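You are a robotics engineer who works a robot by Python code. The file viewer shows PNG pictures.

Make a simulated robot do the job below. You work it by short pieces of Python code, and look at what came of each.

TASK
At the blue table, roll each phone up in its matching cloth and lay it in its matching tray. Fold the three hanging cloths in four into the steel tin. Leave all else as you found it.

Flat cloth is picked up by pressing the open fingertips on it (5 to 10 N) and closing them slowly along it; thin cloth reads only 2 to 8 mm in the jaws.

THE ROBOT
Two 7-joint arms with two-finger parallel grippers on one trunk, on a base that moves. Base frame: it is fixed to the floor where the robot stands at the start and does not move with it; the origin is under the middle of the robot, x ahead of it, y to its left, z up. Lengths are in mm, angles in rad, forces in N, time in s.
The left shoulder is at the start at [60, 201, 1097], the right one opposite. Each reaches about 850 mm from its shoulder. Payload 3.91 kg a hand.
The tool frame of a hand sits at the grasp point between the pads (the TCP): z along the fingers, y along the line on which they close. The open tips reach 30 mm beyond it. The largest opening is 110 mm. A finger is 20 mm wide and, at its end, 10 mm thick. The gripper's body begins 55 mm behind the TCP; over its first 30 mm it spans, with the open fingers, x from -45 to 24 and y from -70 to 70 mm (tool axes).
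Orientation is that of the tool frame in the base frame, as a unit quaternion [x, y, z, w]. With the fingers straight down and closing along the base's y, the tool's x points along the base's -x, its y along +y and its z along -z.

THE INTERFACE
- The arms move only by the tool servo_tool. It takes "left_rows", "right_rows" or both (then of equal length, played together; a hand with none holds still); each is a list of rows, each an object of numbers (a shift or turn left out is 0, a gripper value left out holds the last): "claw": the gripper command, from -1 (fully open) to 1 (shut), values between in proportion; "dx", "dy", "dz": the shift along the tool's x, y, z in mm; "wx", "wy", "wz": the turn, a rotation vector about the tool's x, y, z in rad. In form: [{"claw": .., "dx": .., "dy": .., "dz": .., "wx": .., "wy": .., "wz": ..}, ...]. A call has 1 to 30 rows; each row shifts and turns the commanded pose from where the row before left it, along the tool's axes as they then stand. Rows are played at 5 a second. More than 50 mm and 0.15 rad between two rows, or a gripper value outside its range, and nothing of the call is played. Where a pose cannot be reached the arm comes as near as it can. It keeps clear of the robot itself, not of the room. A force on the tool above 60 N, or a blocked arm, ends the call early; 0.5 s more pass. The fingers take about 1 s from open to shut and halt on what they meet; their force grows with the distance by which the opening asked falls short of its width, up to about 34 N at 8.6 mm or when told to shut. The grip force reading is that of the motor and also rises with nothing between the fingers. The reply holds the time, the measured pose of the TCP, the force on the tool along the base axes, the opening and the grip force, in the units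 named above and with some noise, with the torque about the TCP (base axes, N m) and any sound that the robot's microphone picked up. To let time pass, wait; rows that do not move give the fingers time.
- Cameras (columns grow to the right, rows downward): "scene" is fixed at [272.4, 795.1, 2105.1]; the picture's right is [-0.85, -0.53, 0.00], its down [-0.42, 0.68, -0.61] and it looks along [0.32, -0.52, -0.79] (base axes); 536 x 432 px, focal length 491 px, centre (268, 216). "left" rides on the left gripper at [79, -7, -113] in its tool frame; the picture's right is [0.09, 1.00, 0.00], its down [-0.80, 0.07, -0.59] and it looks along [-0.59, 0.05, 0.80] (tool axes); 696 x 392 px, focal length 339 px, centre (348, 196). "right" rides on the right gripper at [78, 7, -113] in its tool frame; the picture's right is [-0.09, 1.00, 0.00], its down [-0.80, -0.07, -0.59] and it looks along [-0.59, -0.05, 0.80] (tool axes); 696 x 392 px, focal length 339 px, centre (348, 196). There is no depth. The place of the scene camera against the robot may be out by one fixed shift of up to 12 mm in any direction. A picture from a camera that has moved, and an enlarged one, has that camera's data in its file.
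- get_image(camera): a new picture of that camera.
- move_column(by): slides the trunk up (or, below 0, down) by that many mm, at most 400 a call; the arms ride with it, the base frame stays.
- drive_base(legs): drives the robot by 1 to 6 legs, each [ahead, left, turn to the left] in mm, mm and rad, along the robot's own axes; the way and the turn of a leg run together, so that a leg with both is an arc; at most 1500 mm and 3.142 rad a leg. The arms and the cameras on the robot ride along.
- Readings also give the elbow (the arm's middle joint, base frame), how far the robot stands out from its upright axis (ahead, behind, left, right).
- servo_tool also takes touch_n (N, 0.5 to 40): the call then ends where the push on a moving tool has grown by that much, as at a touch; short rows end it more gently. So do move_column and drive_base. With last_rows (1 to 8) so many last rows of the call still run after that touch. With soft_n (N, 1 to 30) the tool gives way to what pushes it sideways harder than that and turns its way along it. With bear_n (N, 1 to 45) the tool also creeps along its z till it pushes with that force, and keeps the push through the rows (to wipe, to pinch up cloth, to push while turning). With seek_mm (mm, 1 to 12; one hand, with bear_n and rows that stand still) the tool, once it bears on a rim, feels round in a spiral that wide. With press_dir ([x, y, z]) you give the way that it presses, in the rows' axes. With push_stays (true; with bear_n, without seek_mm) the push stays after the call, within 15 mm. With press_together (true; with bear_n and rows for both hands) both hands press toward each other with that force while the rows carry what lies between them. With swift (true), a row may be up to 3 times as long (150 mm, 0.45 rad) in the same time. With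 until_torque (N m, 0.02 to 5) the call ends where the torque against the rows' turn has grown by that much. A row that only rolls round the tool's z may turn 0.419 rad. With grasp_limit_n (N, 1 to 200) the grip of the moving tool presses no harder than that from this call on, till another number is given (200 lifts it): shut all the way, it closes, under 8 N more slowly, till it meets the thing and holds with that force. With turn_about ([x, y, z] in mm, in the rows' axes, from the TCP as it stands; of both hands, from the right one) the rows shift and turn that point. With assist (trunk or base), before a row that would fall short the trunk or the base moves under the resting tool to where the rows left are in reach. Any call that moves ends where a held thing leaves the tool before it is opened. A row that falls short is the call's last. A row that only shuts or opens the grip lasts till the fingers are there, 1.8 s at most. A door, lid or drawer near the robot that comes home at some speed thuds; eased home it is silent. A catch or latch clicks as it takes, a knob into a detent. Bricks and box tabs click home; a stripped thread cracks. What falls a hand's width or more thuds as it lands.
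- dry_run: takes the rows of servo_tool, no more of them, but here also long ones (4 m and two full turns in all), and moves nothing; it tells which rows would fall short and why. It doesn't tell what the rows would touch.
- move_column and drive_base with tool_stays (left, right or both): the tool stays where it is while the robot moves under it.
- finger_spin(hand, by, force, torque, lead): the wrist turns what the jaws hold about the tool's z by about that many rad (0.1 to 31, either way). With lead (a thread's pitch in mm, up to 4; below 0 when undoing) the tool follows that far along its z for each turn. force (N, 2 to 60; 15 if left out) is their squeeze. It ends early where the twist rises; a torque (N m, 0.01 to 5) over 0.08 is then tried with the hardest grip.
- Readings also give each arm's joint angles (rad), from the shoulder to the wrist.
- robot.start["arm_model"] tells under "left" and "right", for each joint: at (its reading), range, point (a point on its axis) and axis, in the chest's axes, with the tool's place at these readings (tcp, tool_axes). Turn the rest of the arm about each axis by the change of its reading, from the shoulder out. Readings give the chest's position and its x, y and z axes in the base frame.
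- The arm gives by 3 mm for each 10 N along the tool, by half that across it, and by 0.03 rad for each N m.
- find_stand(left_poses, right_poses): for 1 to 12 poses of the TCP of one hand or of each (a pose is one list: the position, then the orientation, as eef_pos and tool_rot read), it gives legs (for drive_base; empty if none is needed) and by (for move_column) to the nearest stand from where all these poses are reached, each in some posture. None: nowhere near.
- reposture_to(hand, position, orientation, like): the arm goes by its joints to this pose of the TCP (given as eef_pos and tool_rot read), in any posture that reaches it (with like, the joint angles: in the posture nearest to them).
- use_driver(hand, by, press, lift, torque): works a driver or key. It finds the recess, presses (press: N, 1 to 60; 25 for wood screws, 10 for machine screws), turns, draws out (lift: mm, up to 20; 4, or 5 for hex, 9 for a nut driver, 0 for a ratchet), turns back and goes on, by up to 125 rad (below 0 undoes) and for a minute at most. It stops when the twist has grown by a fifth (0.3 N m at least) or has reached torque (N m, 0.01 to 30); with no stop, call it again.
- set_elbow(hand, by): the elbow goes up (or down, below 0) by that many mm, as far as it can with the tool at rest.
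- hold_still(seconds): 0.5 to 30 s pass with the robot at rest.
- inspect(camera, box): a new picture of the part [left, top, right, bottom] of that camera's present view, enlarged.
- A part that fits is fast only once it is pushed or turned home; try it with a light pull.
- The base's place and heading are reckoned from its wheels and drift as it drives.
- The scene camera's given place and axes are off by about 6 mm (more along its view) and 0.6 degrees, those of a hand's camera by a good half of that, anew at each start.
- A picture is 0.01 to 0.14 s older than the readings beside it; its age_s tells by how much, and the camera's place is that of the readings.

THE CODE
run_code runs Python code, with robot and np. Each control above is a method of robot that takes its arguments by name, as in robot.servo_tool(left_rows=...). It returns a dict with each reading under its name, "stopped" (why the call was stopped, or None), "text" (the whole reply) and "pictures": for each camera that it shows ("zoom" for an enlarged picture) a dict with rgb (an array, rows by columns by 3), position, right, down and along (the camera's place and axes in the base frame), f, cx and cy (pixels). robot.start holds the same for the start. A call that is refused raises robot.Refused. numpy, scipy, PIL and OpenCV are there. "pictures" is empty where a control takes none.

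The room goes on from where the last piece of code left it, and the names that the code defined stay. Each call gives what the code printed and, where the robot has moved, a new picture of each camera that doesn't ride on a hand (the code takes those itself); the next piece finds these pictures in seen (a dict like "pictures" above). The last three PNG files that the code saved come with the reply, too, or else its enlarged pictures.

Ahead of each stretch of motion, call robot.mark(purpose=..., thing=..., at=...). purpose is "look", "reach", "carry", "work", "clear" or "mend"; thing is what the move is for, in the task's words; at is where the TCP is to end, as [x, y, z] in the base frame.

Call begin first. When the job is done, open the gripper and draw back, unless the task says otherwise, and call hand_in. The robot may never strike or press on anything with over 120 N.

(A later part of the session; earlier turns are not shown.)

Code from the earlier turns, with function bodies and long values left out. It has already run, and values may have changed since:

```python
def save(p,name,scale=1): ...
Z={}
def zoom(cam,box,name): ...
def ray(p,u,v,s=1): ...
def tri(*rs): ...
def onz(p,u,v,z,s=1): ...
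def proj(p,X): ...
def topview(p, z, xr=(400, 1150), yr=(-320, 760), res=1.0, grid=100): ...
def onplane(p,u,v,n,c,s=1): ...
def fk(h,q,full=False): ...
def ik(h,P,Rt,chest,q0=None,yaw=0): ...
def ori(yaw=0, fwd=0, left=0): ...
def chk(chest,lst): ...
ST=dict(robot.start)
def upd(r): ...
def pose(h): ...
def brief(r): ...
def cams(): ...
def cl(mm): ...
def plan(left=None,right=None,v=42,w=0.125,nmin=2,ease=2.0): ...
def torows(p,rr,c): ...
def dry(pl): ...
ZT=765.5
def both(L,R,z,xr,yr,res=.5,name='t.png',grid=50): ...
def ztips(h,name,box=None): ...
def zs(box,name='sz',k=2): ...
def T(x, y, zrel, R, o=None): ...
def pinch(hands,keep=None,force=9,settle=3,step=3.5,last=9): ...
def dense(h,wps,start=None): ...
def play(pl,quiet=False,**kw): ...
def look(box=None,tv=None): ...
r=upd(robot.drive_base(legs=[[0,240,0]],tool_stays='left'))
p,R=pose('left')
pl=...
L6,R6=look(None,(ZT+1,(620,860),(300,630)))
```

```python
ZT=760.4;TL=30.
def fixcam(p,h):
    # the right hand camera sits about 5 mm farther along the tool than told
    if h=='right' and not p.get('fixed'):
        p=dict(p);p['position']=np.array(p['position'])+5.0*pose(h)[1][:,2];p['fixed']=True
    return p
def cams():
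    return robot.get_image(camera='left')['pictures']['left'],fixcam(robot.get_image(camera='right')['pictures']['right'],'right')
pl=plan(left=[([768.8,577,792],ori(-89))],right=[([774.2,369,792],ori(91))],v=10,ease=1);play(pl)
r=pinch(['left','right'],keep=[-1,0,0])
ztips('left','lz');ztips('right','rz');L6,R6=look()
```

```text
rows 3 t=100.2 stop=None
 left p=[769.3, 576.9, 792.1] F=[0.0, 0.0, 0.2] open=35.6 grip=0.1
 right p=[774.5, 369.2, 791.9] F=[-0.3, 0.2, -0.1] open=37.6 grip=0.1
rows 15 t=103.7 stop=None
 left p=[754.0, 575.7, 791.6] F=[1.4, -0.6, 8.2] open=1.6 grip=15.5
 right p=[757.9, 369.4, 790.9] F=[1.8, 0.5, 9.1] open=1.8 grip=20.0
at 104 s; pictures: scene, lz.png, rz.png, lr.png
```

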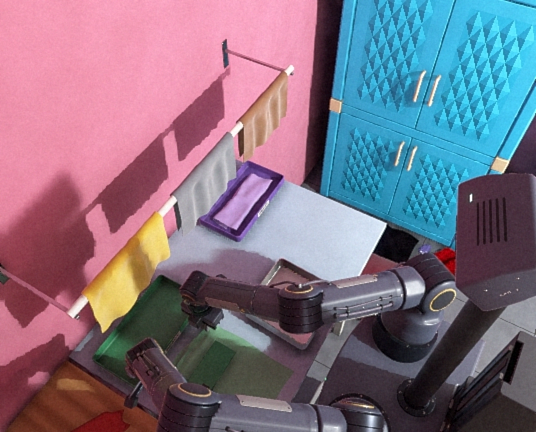

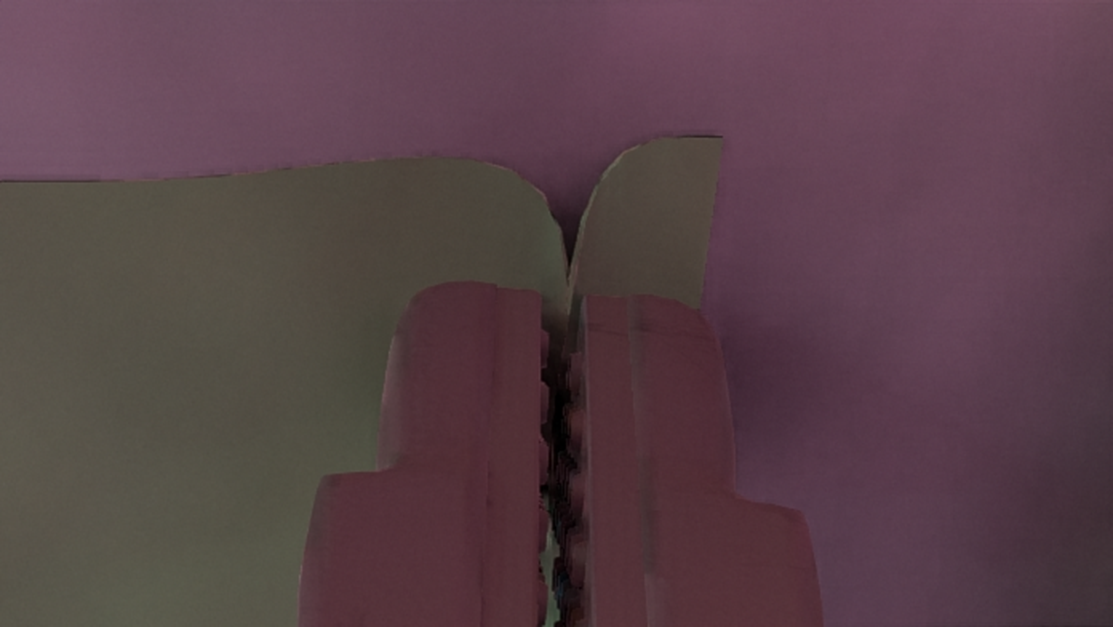

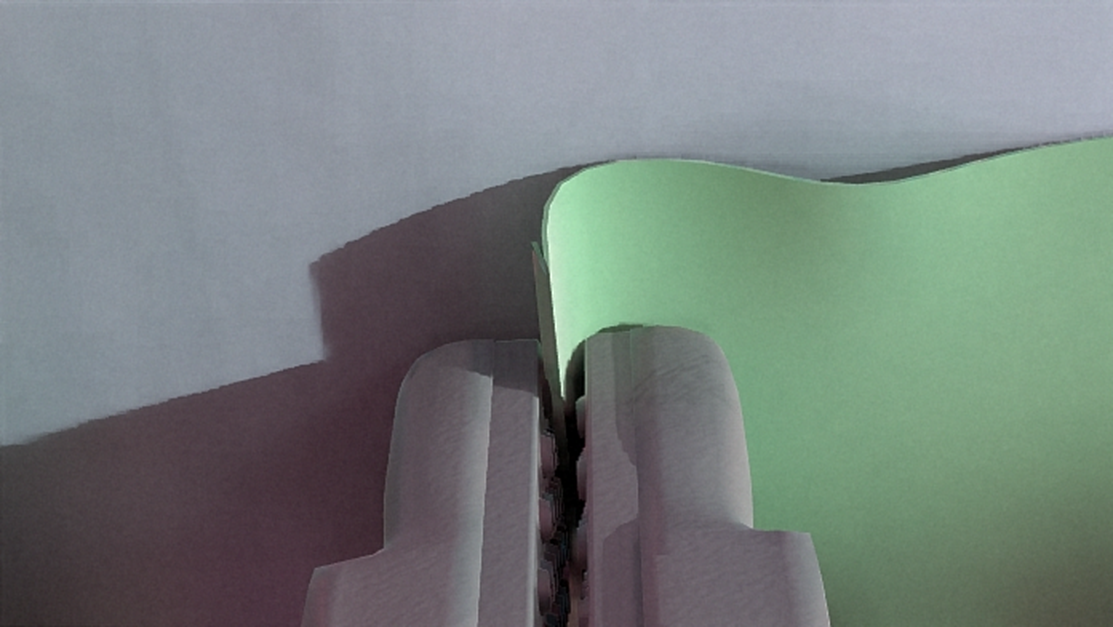

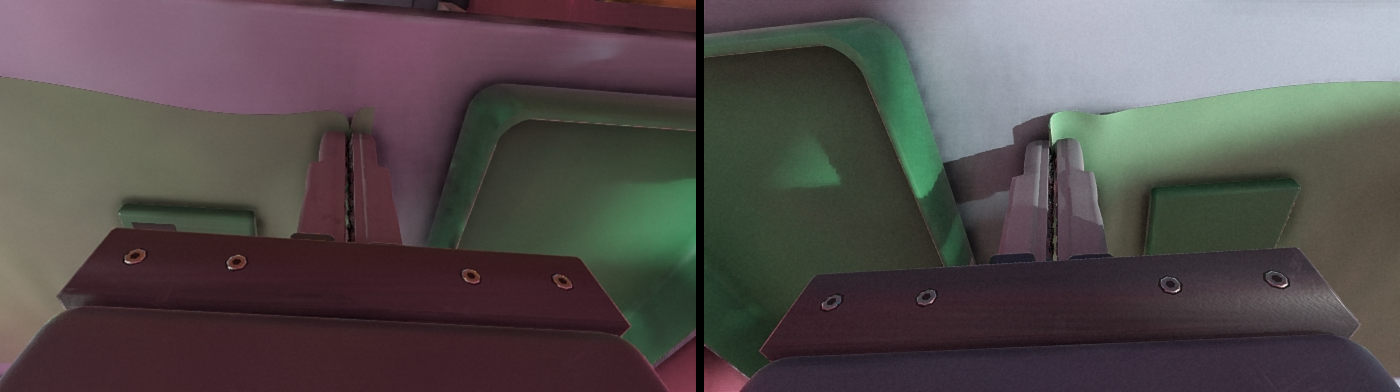

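```python
robot.mark(purpose='work',thing='green cloth',at=[655,575,800])
pl=plan(left=[T(738,575,22,ori(-89,4)),T(712,575,33,ori(-89,14)),T(690,575,27,ori(-89,26)),T(674,575,13,ori(-89,35))],
        right=[T(740,369,24,ori(91,4)),T(712,369,36,ori(91,14)),T(687,369,29,ori(91,26)),T(670,369,13,ori(91,35))],v=16,w=.08)
r=play(pl)
if r['left_opening']>0.6 and r['right_opening']>0.6:
    robot.mark(purpose='clear',thing='green cloth',at=[615,575,805])
    pl=plan(left=[T(672,575,14,ori(-89,35),12),T(656,575,15,ori(-89,35),12),T(630,575,17,ori(-89,33),12)],
            right=[T(668,369,14,ori(91,35),12),T(653,369,15,ori(91,35),12),T(628,369,17,ori(91,33),12)],v=[2,12,20],w=.08,ease=1)
    r=play(pl)
    robot.mark(purpose='reach',thing='green cloth',at=[484,570,792])
    pl=plan(left=[T(565,573,32,ori(-89,16),24),T(486,570,16,ori(-89),36)],
            right=[T(565,369,32,ori(91,16),24),T(488,369,16,ori(91),36)],v=35,w=.1)
    dry(pl);r=play(pl)
L6,R6=look([130,290,310,432],(ZT+1,(420,730),(300,630)))
```

```text
rows 11 t=107.1 stop=None
 left p=[655.0, 575.1, 798.2] F=[0.2, 0.1, -0.4] open=1.6 grip=15.6
 right p=[652.4, 368.4, 797.9] F=[-0.7, 0.7, -0.2] open=1.8 grip=19.5
rows 5 t=109.6 stop=None
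 left p=[613.6, 575.5, 802.5] F=[0.1, 0.2, -0.3] open=11.6 grip=0.0
 right p=[611.0, 368.7, 803.2] F=[-0.6, 0.1, -0.2] open=12.0 grip=0.0
8 every row is in reach
rows 8 t=111.7 stop=None
 left p=[485.7, 570.2, 806.9] F=[-0.1, 0.1, 0.1] open=34.6 grip=0.0
 right p=[488.0, 369.2, 807.1] F=[0.1, 0.0, -0.1] open=34.8 grip=0.0
at 112 s; pictures: scene, lr.png, t.png, sz.png
```

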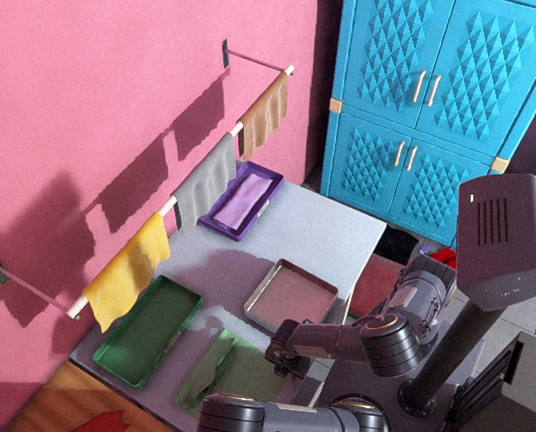

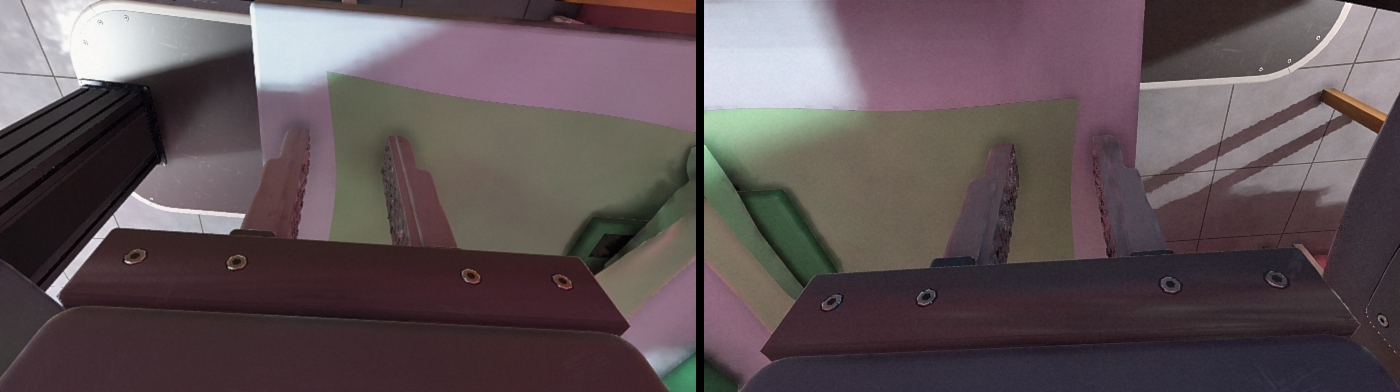

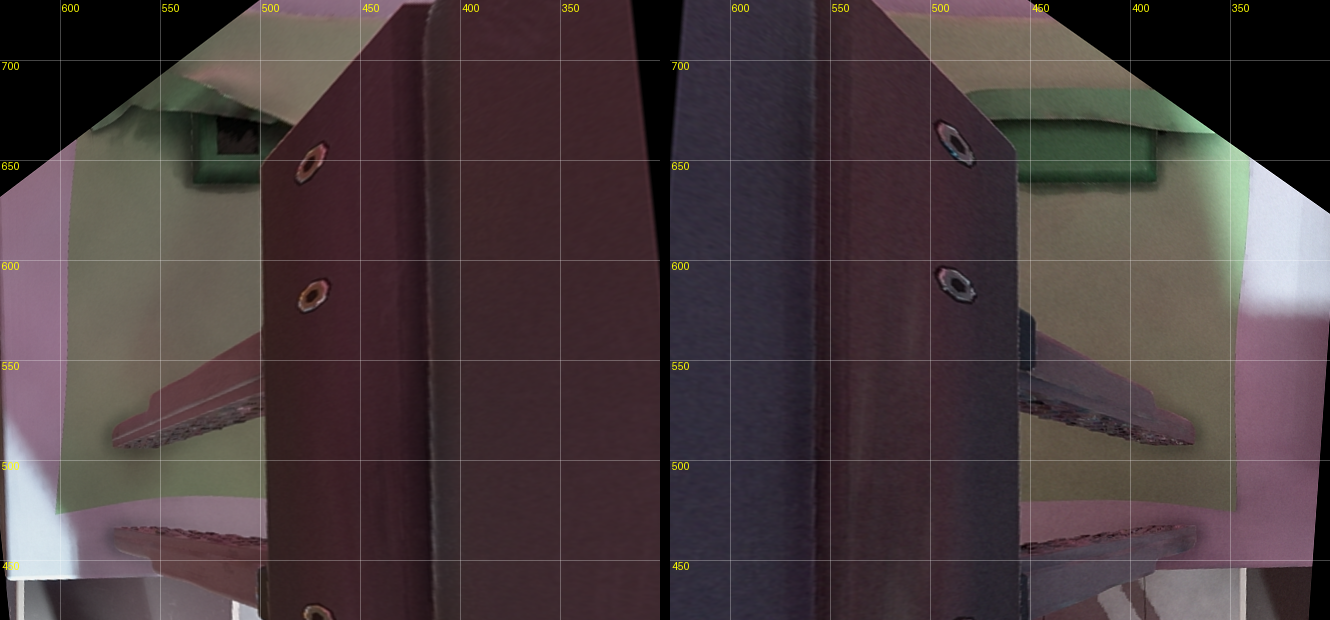

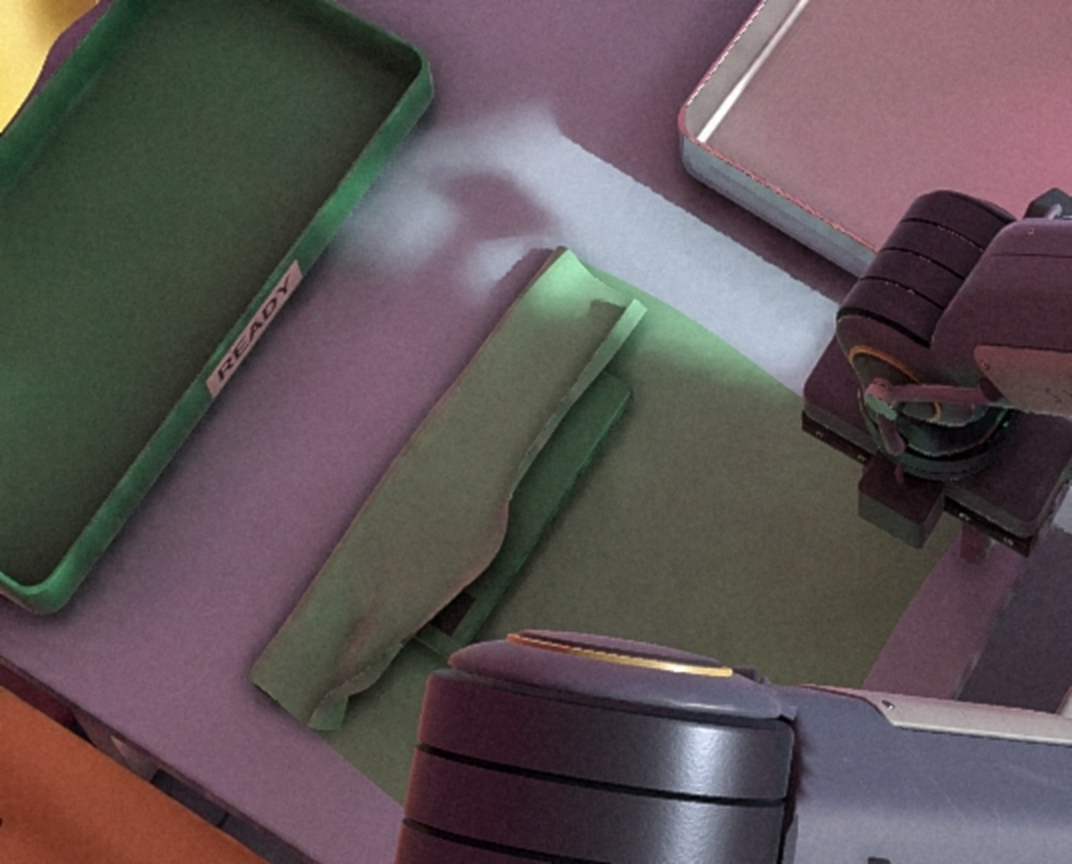

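```python
pl=plan(left=[([490,576,792],ori(-89))],right=[([489.5,371,792],ori(91))],v=10,ease=1);play(pl)
r=pinch(['left','right'],keep=[1,0,0])
ztips('left','lz');ztips('right','rz');L6,R6=look()
```

```text
rows 3 t=112.6 stop=None
 left p=[489.9, 576.2, 791.7] F=[-0.2, 0.4, 0.6] open=34.6 grip=0.0
 right p=[489.3, 370.5, 791.7] F=[0.0, 0.2, -0.1] open=34.8 grip=0.1
rows 14 t=115.7 stop=None
 left p=[505.2, 575.6, 791.3] F=[-2.1, -0.2, 10.9] open=1.8 grip=20.7
 right p=[505.5, 371.4, 790.9] F=[-2.0, 0.1, 8.9] open=1.8 grip=25.7
at 116 s; pictures: scene, lz.png, rz.png, lr.png
```

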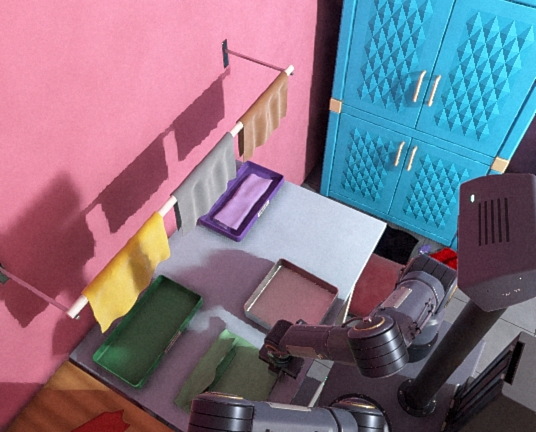

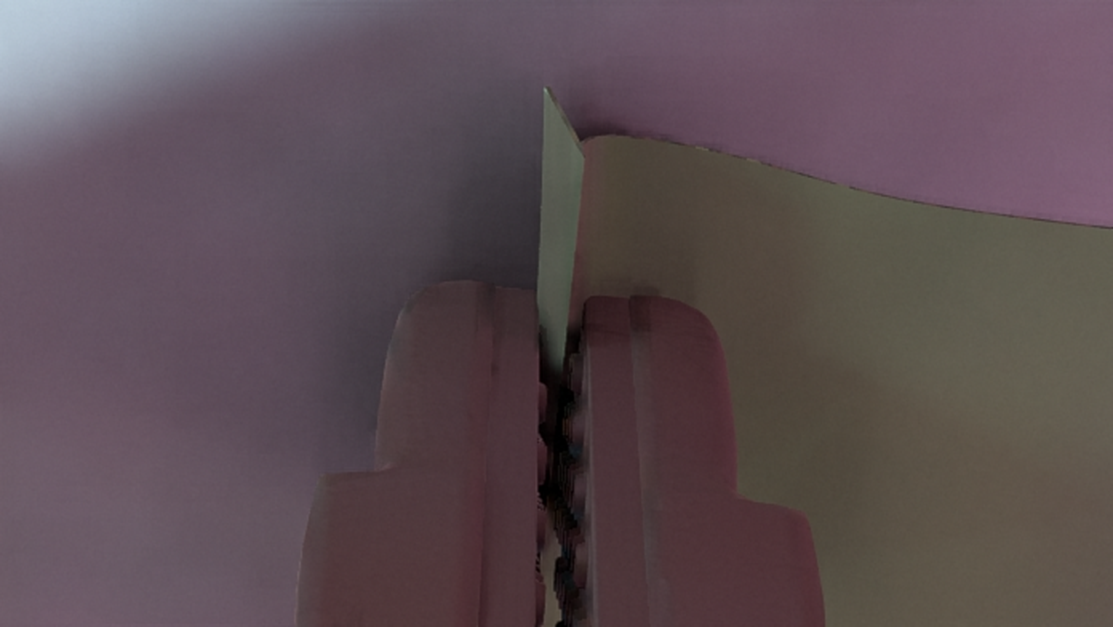

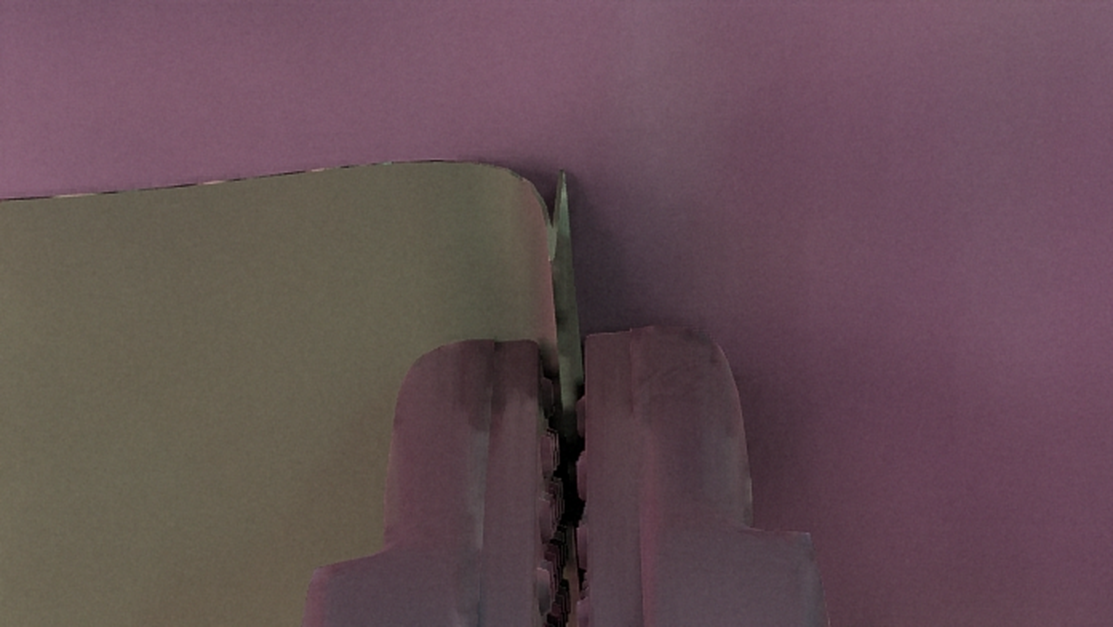

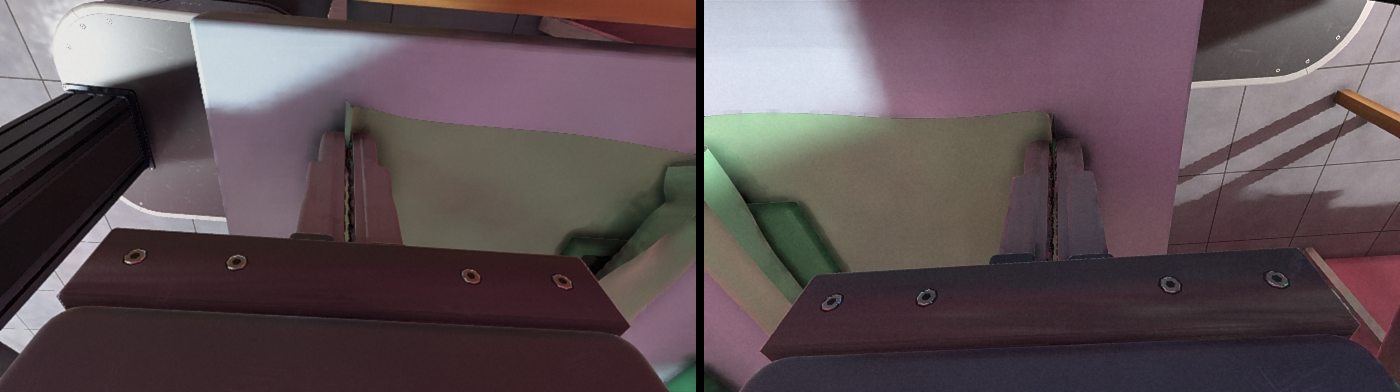

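```python
robot.mark(purpose='work',thing='green cloth',at=[762,575,803])
arc=[(530,50,4),(576,97,6),(638,118,3),(701,95,-3),(741,52,-7),(759,14,-10)]
pl=plan(left=[T(x,575.6,z,ori(-89,t)) for i,(x,z,t) in enumerate(arc)],right=[T(x+1,371.4,z,ori(91,t)) for i,(x,z,t) in enumerate(arc)],v=24,w=.08)
dry(pl);r=play(pl)
L6,R6=look(None,(ZT+9,(600,840),(300,630)))
```

```text
18 every row is in reach
rows 18 t=119.6 stop=None
 left p=[765.0, 576.8, 803.9] F=[-0.4, -1.4, 0.4] open=1.8 grip=20.7
 right p=[764.9, 371.2, 803.9] F=[-0.2, 1.4, 0.2] open=1.8 grip=25.1
at 120 s; pictures: scene, lr.png, t.png
```

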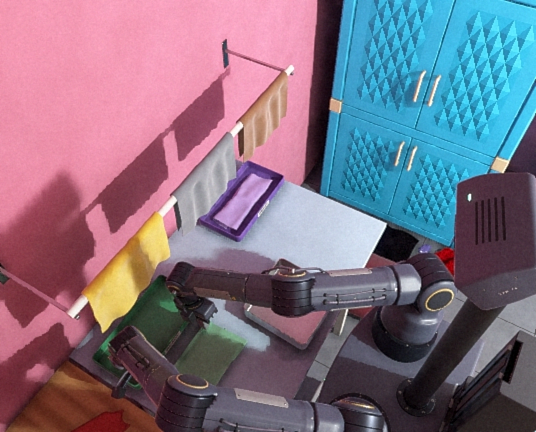

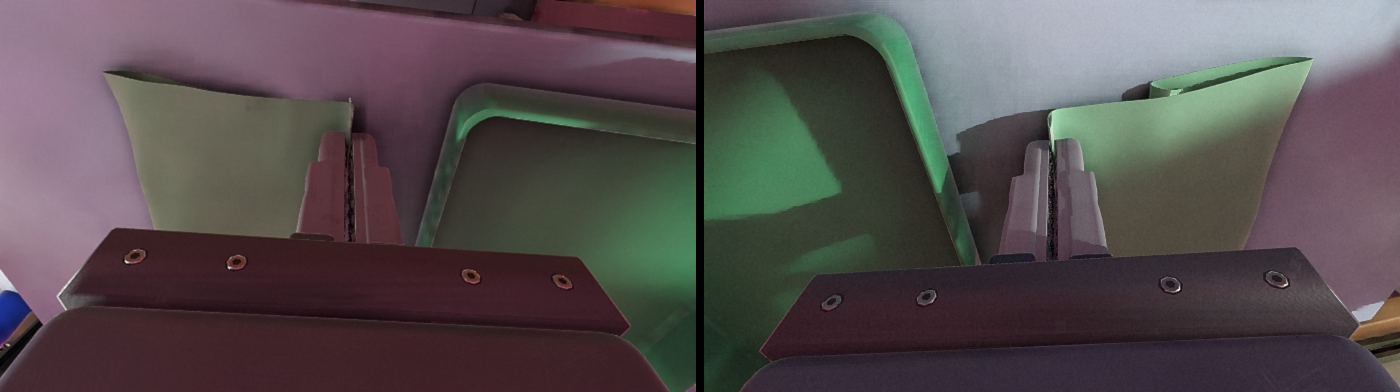

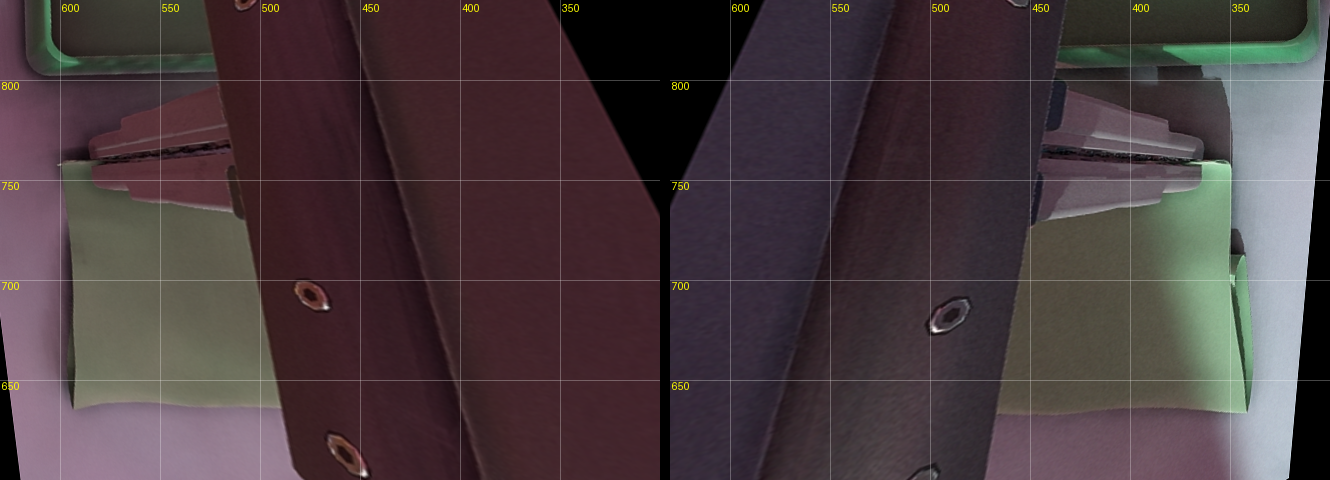

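```python
robot.mark(purpose='clear',thing='green cloth',at=[778,575,825])
pl=plan(left=[T(760,576,13,ori(-89,-10),12),T(771,576,15,ori(-89,-6),12),T(776,574,34,ori(-89,-3),12)],
        right=[T(761,371,13,ori(91,-10),12),T(773,371,15,ori(91,-6),12),T(779,368,34,ori(91,-3),12)],v=[2,10,14],w=.08,ease=1)
play(pl)
robot.mark(purpose='reach',thing='green phone in its cloth',at=[673,467,793])
pl=plan(left=[T(760,555,52,ori(-89,0),35),T(705,497,52,ori(-89,0),80),T(674,467,30,ori(-89.5,0),94)],
        right=[T(765,352,58,ori(91,0),20),T(720,305,105,ori(91,3),30),T(680,270,160,ori(91,8),40)],v=32,w=.11)
dry(pl);play(pl)
L6,R6=look([130,290,310,432],(ZT+9,(600,840),(300,630)))
```

```text
rows 5 t=121.1 stop=None
 left p=[778.1, 574.3, 825.7] F=[-0.1, 0.3, 0.2] open=12.0 grip=0.3
 right p=[781.3, 367.5, 825.1] F=[0.0, 0.1, -0.2] open=11.8 grip=0.1
8 every row is in reach
rows 8 t=123.6 stop=None
 left p=[673.8, 466.8, 820.1] F=[-0.2, 0.3, 0.3] open=92.8 grip=0.0
 right p=[675.5, 270.2, 949.8] F=[-0.3, 0.0, -0.3] open=38.6 grip=0.0
at 124 s; pictures: scene, lr.png, t.png, sz.png
```

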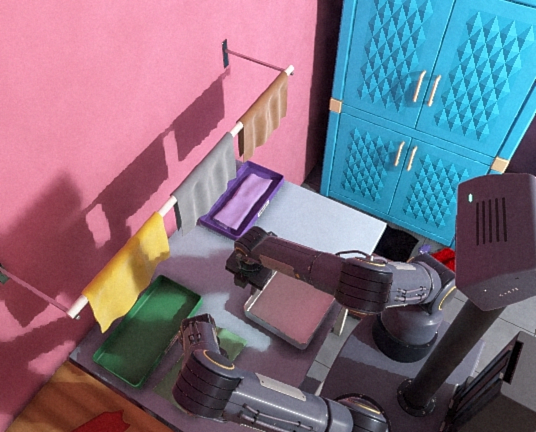

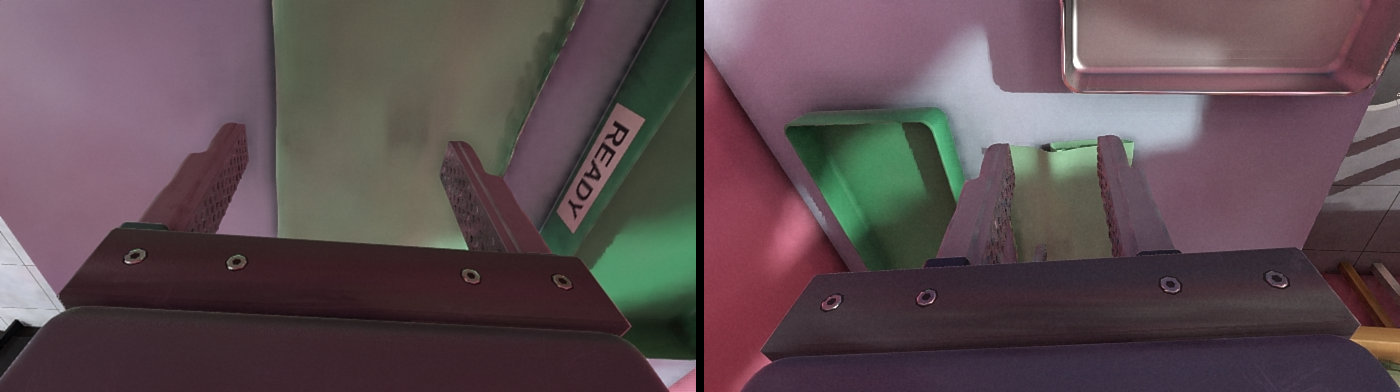

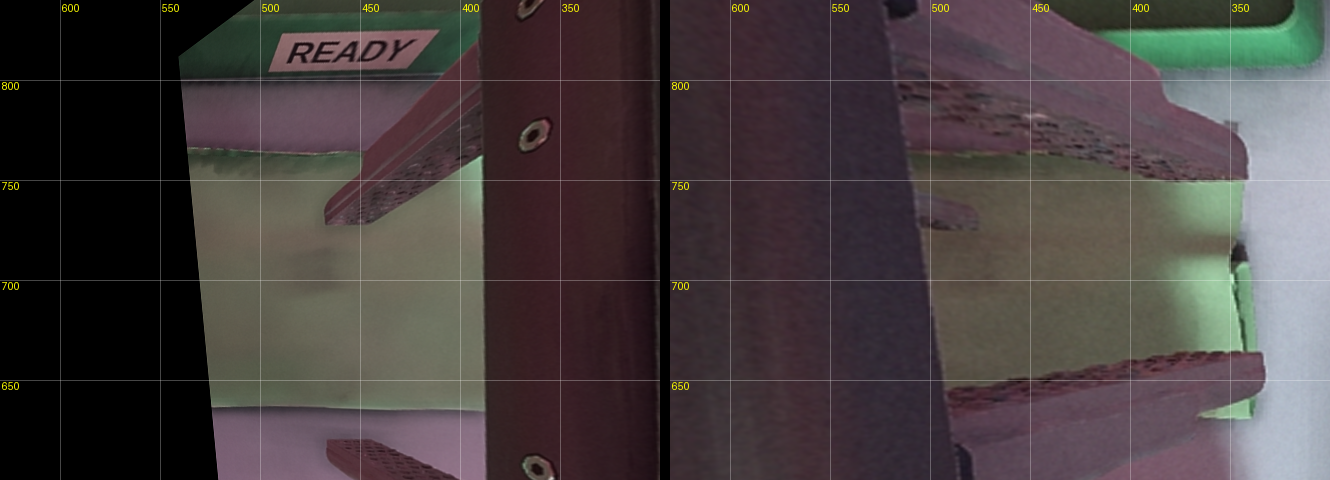

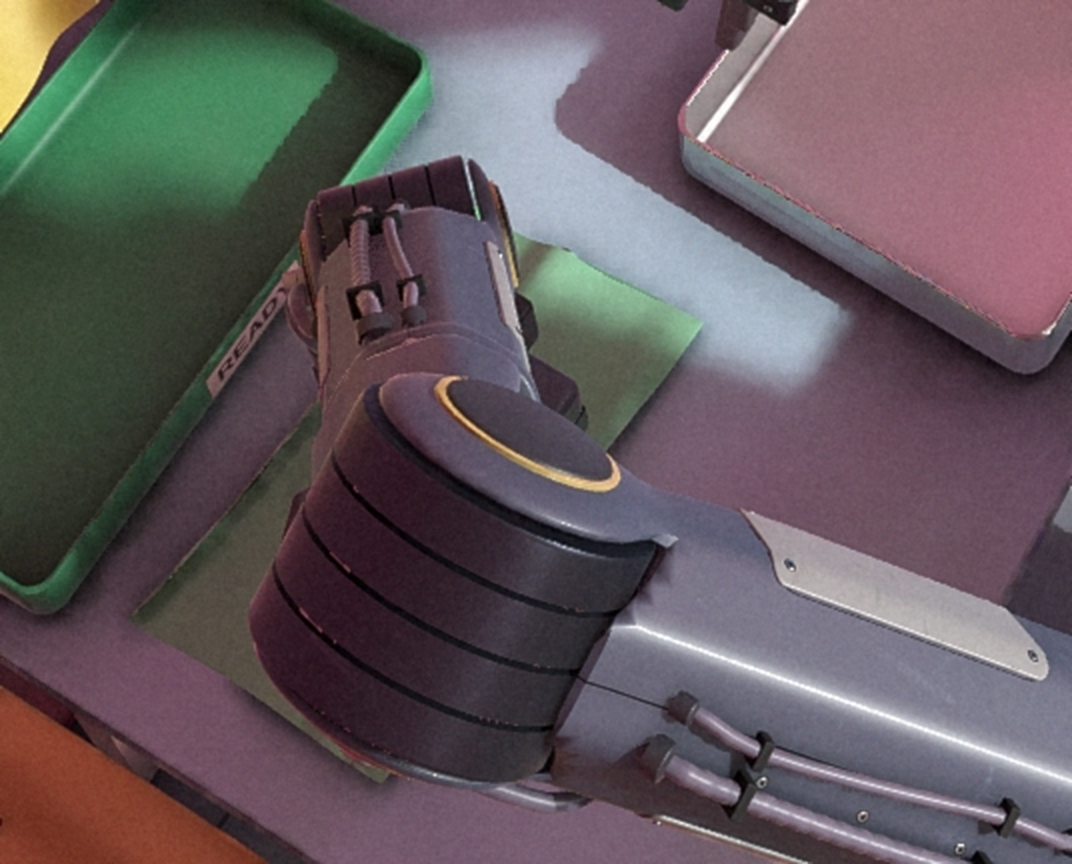

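```python
play(plan(left=[([674,466.5,798],ori(-90.5))],v=12,ease=1))
r=play({'left':[dict(dz=2),dict(dz=2),dict(dz=1.0)]},touch_n=4)
r=play({'left':[dict(claw=1.0)]},grasp_limit_n=25)
if 68<r['left_opening']<80:
    robot.mark(purpose='carry',thing='green phone in its cloth',at=[886,457,796])
    pl=plan(left=[T(676,466,45,ori(-90)),T(690,464,84,ori(-89.5))],v=22,ease=1.5)
    r=play(pl)
L6,R6=look([130,270,310,432]);ztips('right','rz',[200,80,500,280])
```

```text
rows 3 t=124.6 stop=None
 left p=[674.2, 466.5, 797.7] F=[-0.2, 0.3, 0.3] open=92.8 grip=0.1
 right p=[675.5, 270.3, 949.7] F=[-0.2, 0.1, -0.4] open=38.6 grip=0.0
rows 3 t=126.1 stop=None
 left p=[674.3, 466.7, 793.1] F=[-0.3, 0.1, 1.8] open=92.8 grip=0.5
 right p=[675.5, 270.3, 949.7] F=[-0.3, 0.0, -0.3] open=38.6 grip=0.0
rows 1 t=127.8 stop=None
 left p=[674.5, 466.7, 793.4] F=[-0.3, 0.2, 3.1] open=72.2 grip=20.6
 right p=[675.5, 270.2, 949.7] F=[-0.4, 0.1, -0.3] open=38.6 grip=0.0
rows 6 t=129.4 stop=None
 left p=[689.4, 463.7, 874.3] F=[-0.3, 0.4, -1.4] open=72.2 grip=20.0
 right p=[675.6, 270.3, 949.7] F=[-0.3, 0.0, -0.3] open=38.6 grip=0.1
at 131 s; pictures: scene, lr.png, sz.png, rz.png
```

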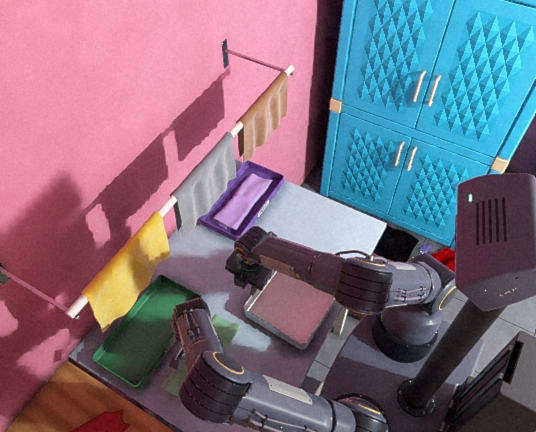

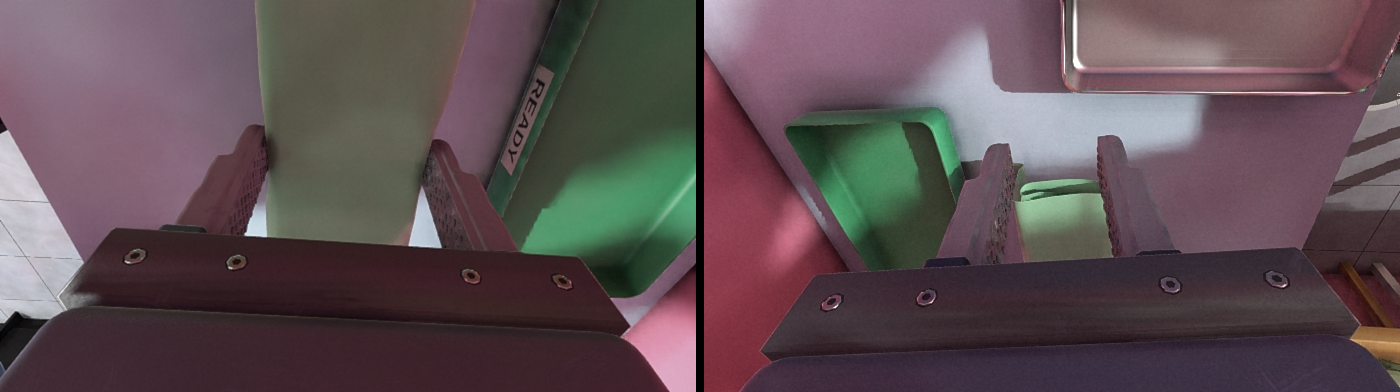

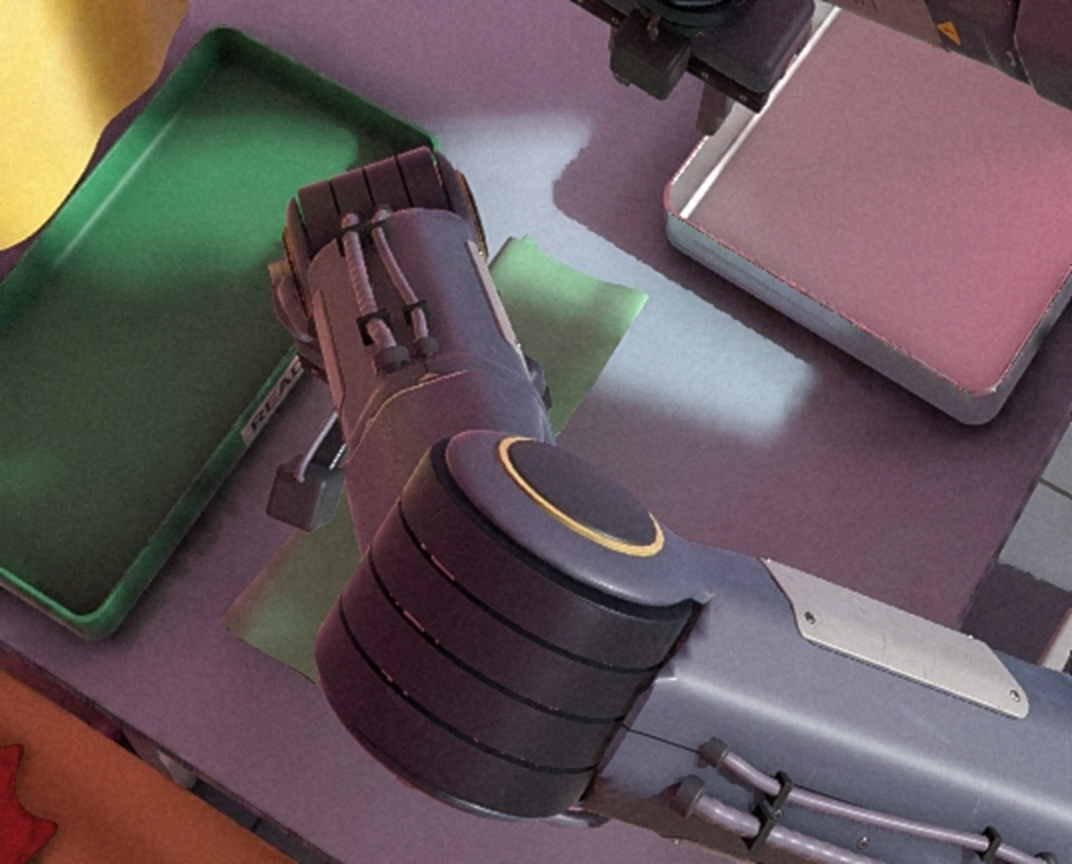

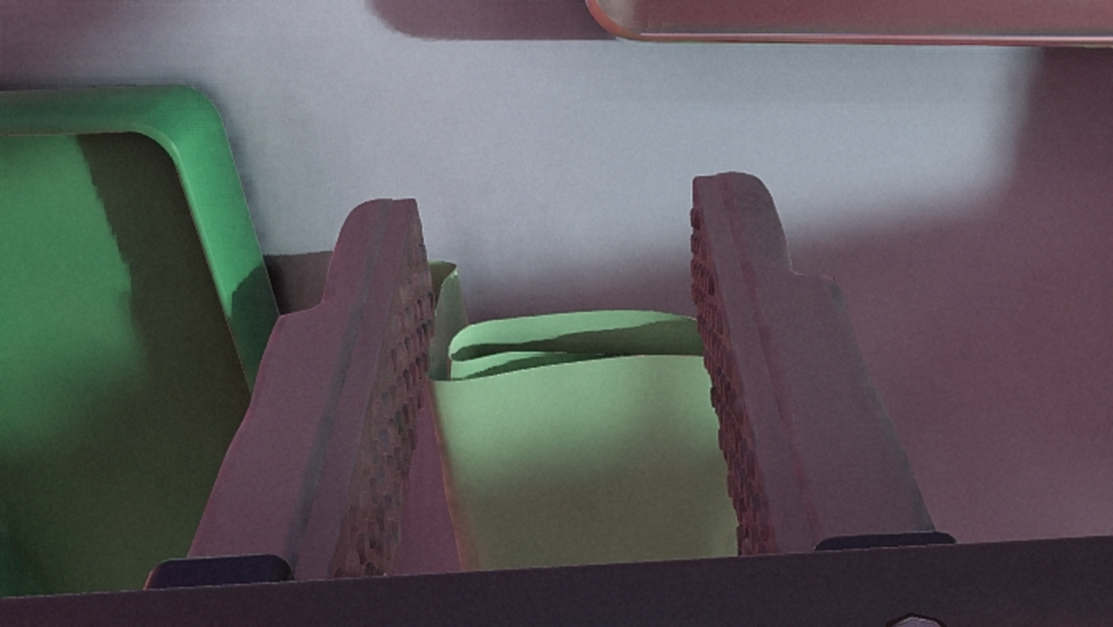

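```python
pl=plan(left=[T(735,460,64,ori(-89,1)),T(795,457,52,ori(-88.7,1)),T(858,456,49,ori(-88.7,1)),T(877,456,30,ori(-88.7,1)),T(887,456,12,ori(-88.7,0))],v=[26,22,20,12,10],ease=1.5)
dry(pl);r=play(pl)
L6,R6=look([80,260,230,410]);ztips('right','rz',[60,80,360,280])
```

```text
14 every row is in reach
rows 14 t=134.3 stop=None
 left p=[887.6, 456.0, 802.0] F=[-0.2, 0.2, -1.1] open=72.2 grip=20.3
 right p=[675.6, 270.1, 949.7] F=[-0.2, -0.1, -0.4] open=38.6 grip=0.1
at 135 s; pictures: scene, lr.png, sz.png, rz.png
```

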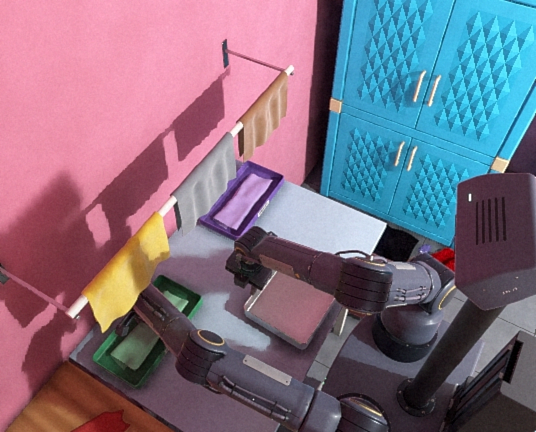

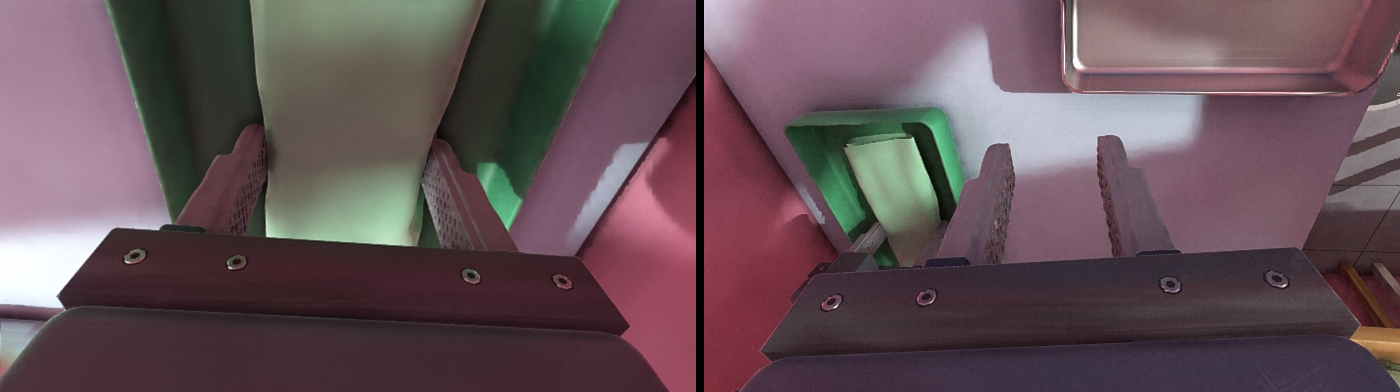

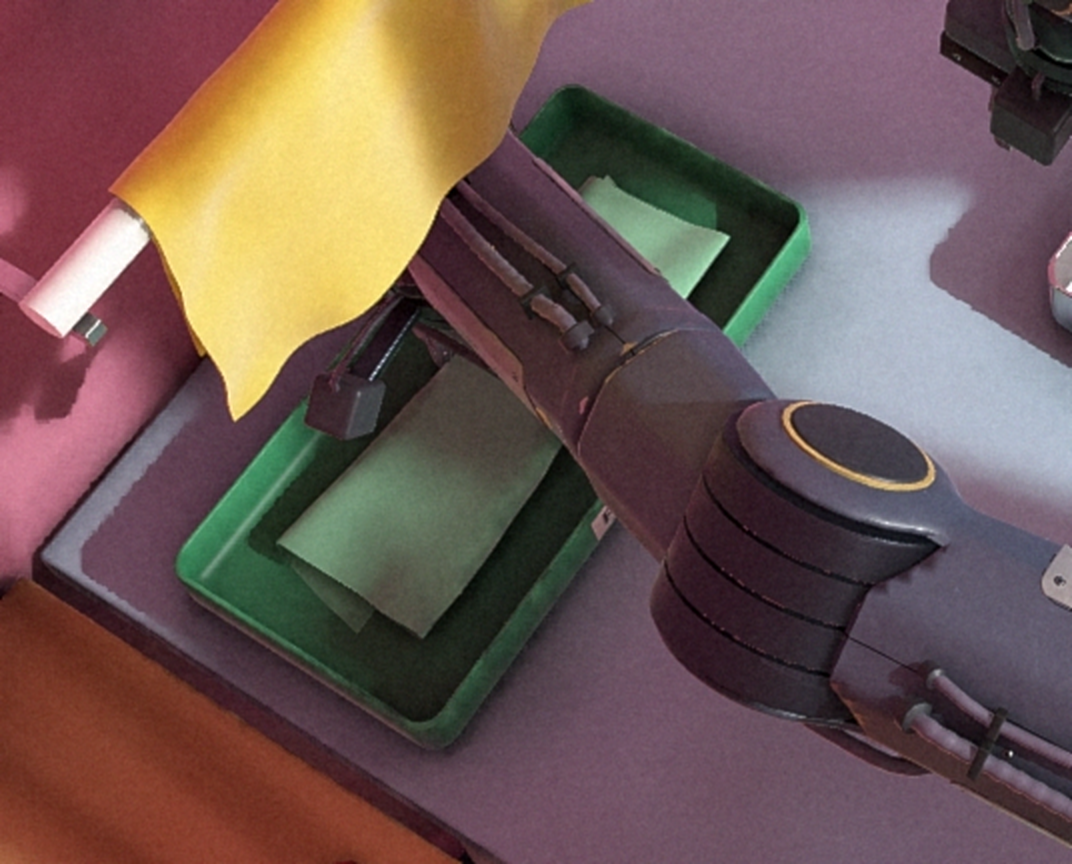

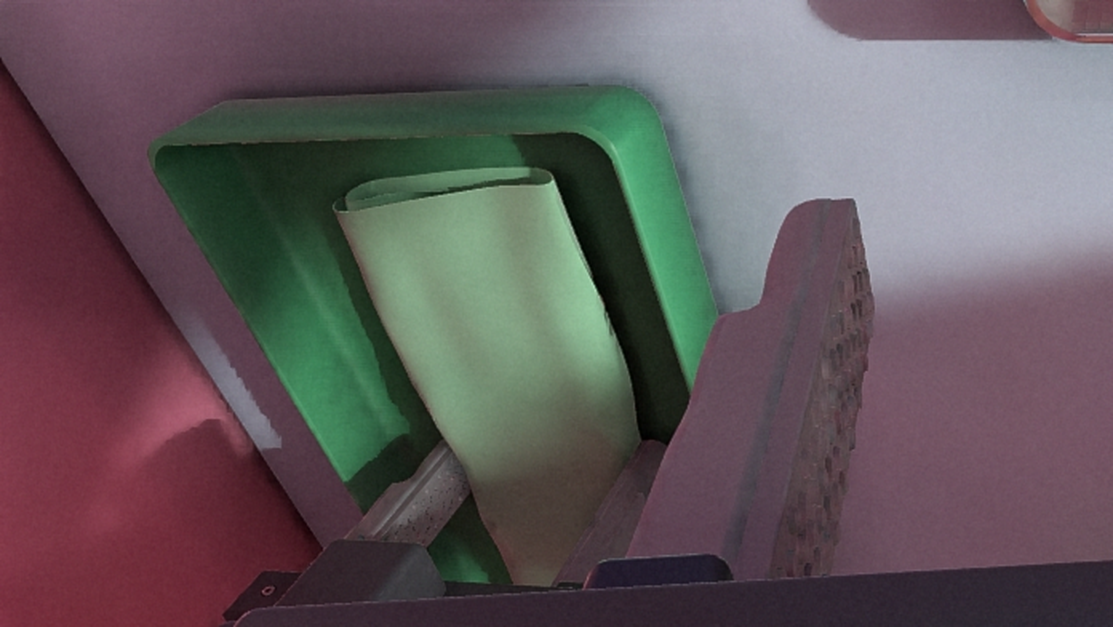

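```python
r=play({'left':[dict(dz=2),dict(dz=1.5),dict(dz=1.5),dict(dz=1.5),dict(dz=1.5)]},touch_n=3.5)
robot.mark(purpose='clear',thing='green phone in its cloth',at=[665,520,950])
r=play({'left':[dict(claw=cl(86))]},grasp_limit_n=200)
pl=plan(left=[T(887,456,26,ori(-88.7,1)),T(872,458,52,ori(-88.7,3)),T(770,475,60,ori(-89,5),75),T(685,520,150,ori(-89,10),46)],v=[16,20,40,42],ease=1.5)
play(pl)
robot.mark(purpose='reach',thing='yellow cloth',at=[815,568,1275])
r=upd(robot.move_column(by=80));brief(r);print(r['chest position'],r['trunk travel left (down, up)'])
def chest(): return np.array(ST['chest position'],float)
def ikc(h,P,R): 
    q,e,pts=ik(h,P,R,chest(),ST[h+'_joint angles']);return q,e,pts
np.set_printoptions(precision=2)
for t in (10,15,20,25):
  for h,y,yw in(('left',568,-88.5),('right',392,91.5)):
    R=ori(yw,t);P=np.array([822,y,1245])-30*R[:,2]
    for dz in (0,40):
      q,e,pts=ikc(h,P+[0,0,dz],R);print(t,h,dz,'err %.1f'%e,q,'d %.0f'%np.linalg.norm(pts[5]-pts[1]))
L6,R6=look([60,150,300,400])
```

```text
rows 5 t=136.3 stop=stopped in row 5 (left hand): the force on the tool changed by as much as was asked; the commanded pose now lies on the row's line, as far along as the tool got
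 left p=[887.8, 455.6, 798.5] F=[0.2, 0.6, -0.4] open=72.2 grip=20.3
 right p=[675.6, 270.2, 949.6] F=[-0.4, 0.0, -0.2] open=38.6 grip=0.0
rows 1 t=137.1 stop=None
 left p=[887.4, 456.1, 797.9] F=[-0.2, 0.2, 0.5] open=86.2 grip=0.0
 right p=[675.6, 270.1, 949.6] F=[-0.3, 0.0, -0.3] open=38.6 grip=0.1
rows 10 t=139.6 stop=None
 left p=[679.9, 519.4, 941.0] F=[0.1, 0.6, 0.1] open=45.6 grip=0.1
 right p=[675.9, 270.3, 949.5] F=[-0.4, 0.1, -0.4] open=38.6 grip=0.1
t=141.4 stop=None
 left p=[679.8, 519.7, 1020.1] F=[-0.1, 0.5, 0.2] open=45.6 grip=0.1
 right p=[675.2, 270.5, 1028.9] F=[-0.6, 0.3, -0.3] open=38.6 grip=0.1
[209.8, 295.6, 1141.7] [-586.0, 4.0]
10 left 0 err 0.0 [ 0.06  0.7   0.41  0.65 -0.65  1.71 -1.45] d 616
10 left 40 err 0.0 [-0.03  0.77  0.39  0.37 -0.69  1.88 -1.53] d 639
10 right 0 err 22.5 [-0.7   1.23 -1.19  0.08 -2.39 -1.83  2.  ] d 650
10 right 40 err 37.4 [-0.72  1.18 -1.17  0.08 -2.42 -1.83  2.  ] d 650
15 left 0 err 0.0 [ 0.1   0.61  0.43  0.81 -0.64  1.56 -1.41] d 597
15 left 40 err 0.0 [ 0.03  0.66  0.42  0.61 -0.66  1.7  -1.46] d 620
15 right 0 err 10.1 [-0.71  1.24 -1.23  0.08 -2.39 -1.8   2.  ] d 650
15 right 40 err 25.0 [-0.73  1.18 -1.21  0.08 -2.42 -1.8   1.99] d 650
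20 left 0 err 0.0 [ 0.14  0.54  0.45  0.95 -0.63  1.42 -1.38] d 578
20 left 40 err 0.0 [ 0.08  0.57  0.44  0.78 -0.64  1.55 -1.42] d 601
20 right 0 err 0.0 [-0.8   1.22 -1.28  0.22 -2.41 -1.71  1.96] d 646
20 right 40 err 12.6 [-0.75  1.19 -1.26  0.08 -2.41 -1.77  2.  ] d 650
25 left 0 err 0.0 [ 0.18  0.47  0.46  1.08 -0.63  1.28 -1.35] d 558
25 left 40 err 0.0 [ 0.12  0.49  0.46  0.93 -0.64  1.41 -1.38] d 581
25 right 0 err 0.0 [-0.96  1.19 -1.33  0.52 -2.44 -1.52  1.87] d 629
25 right 40 err 0.1 [-0.77  1.19 -1.3   0.09 -2.42 -1.74  2.  ] d 649
at 141 s; pictures: scene, lr.png, sz.png
```

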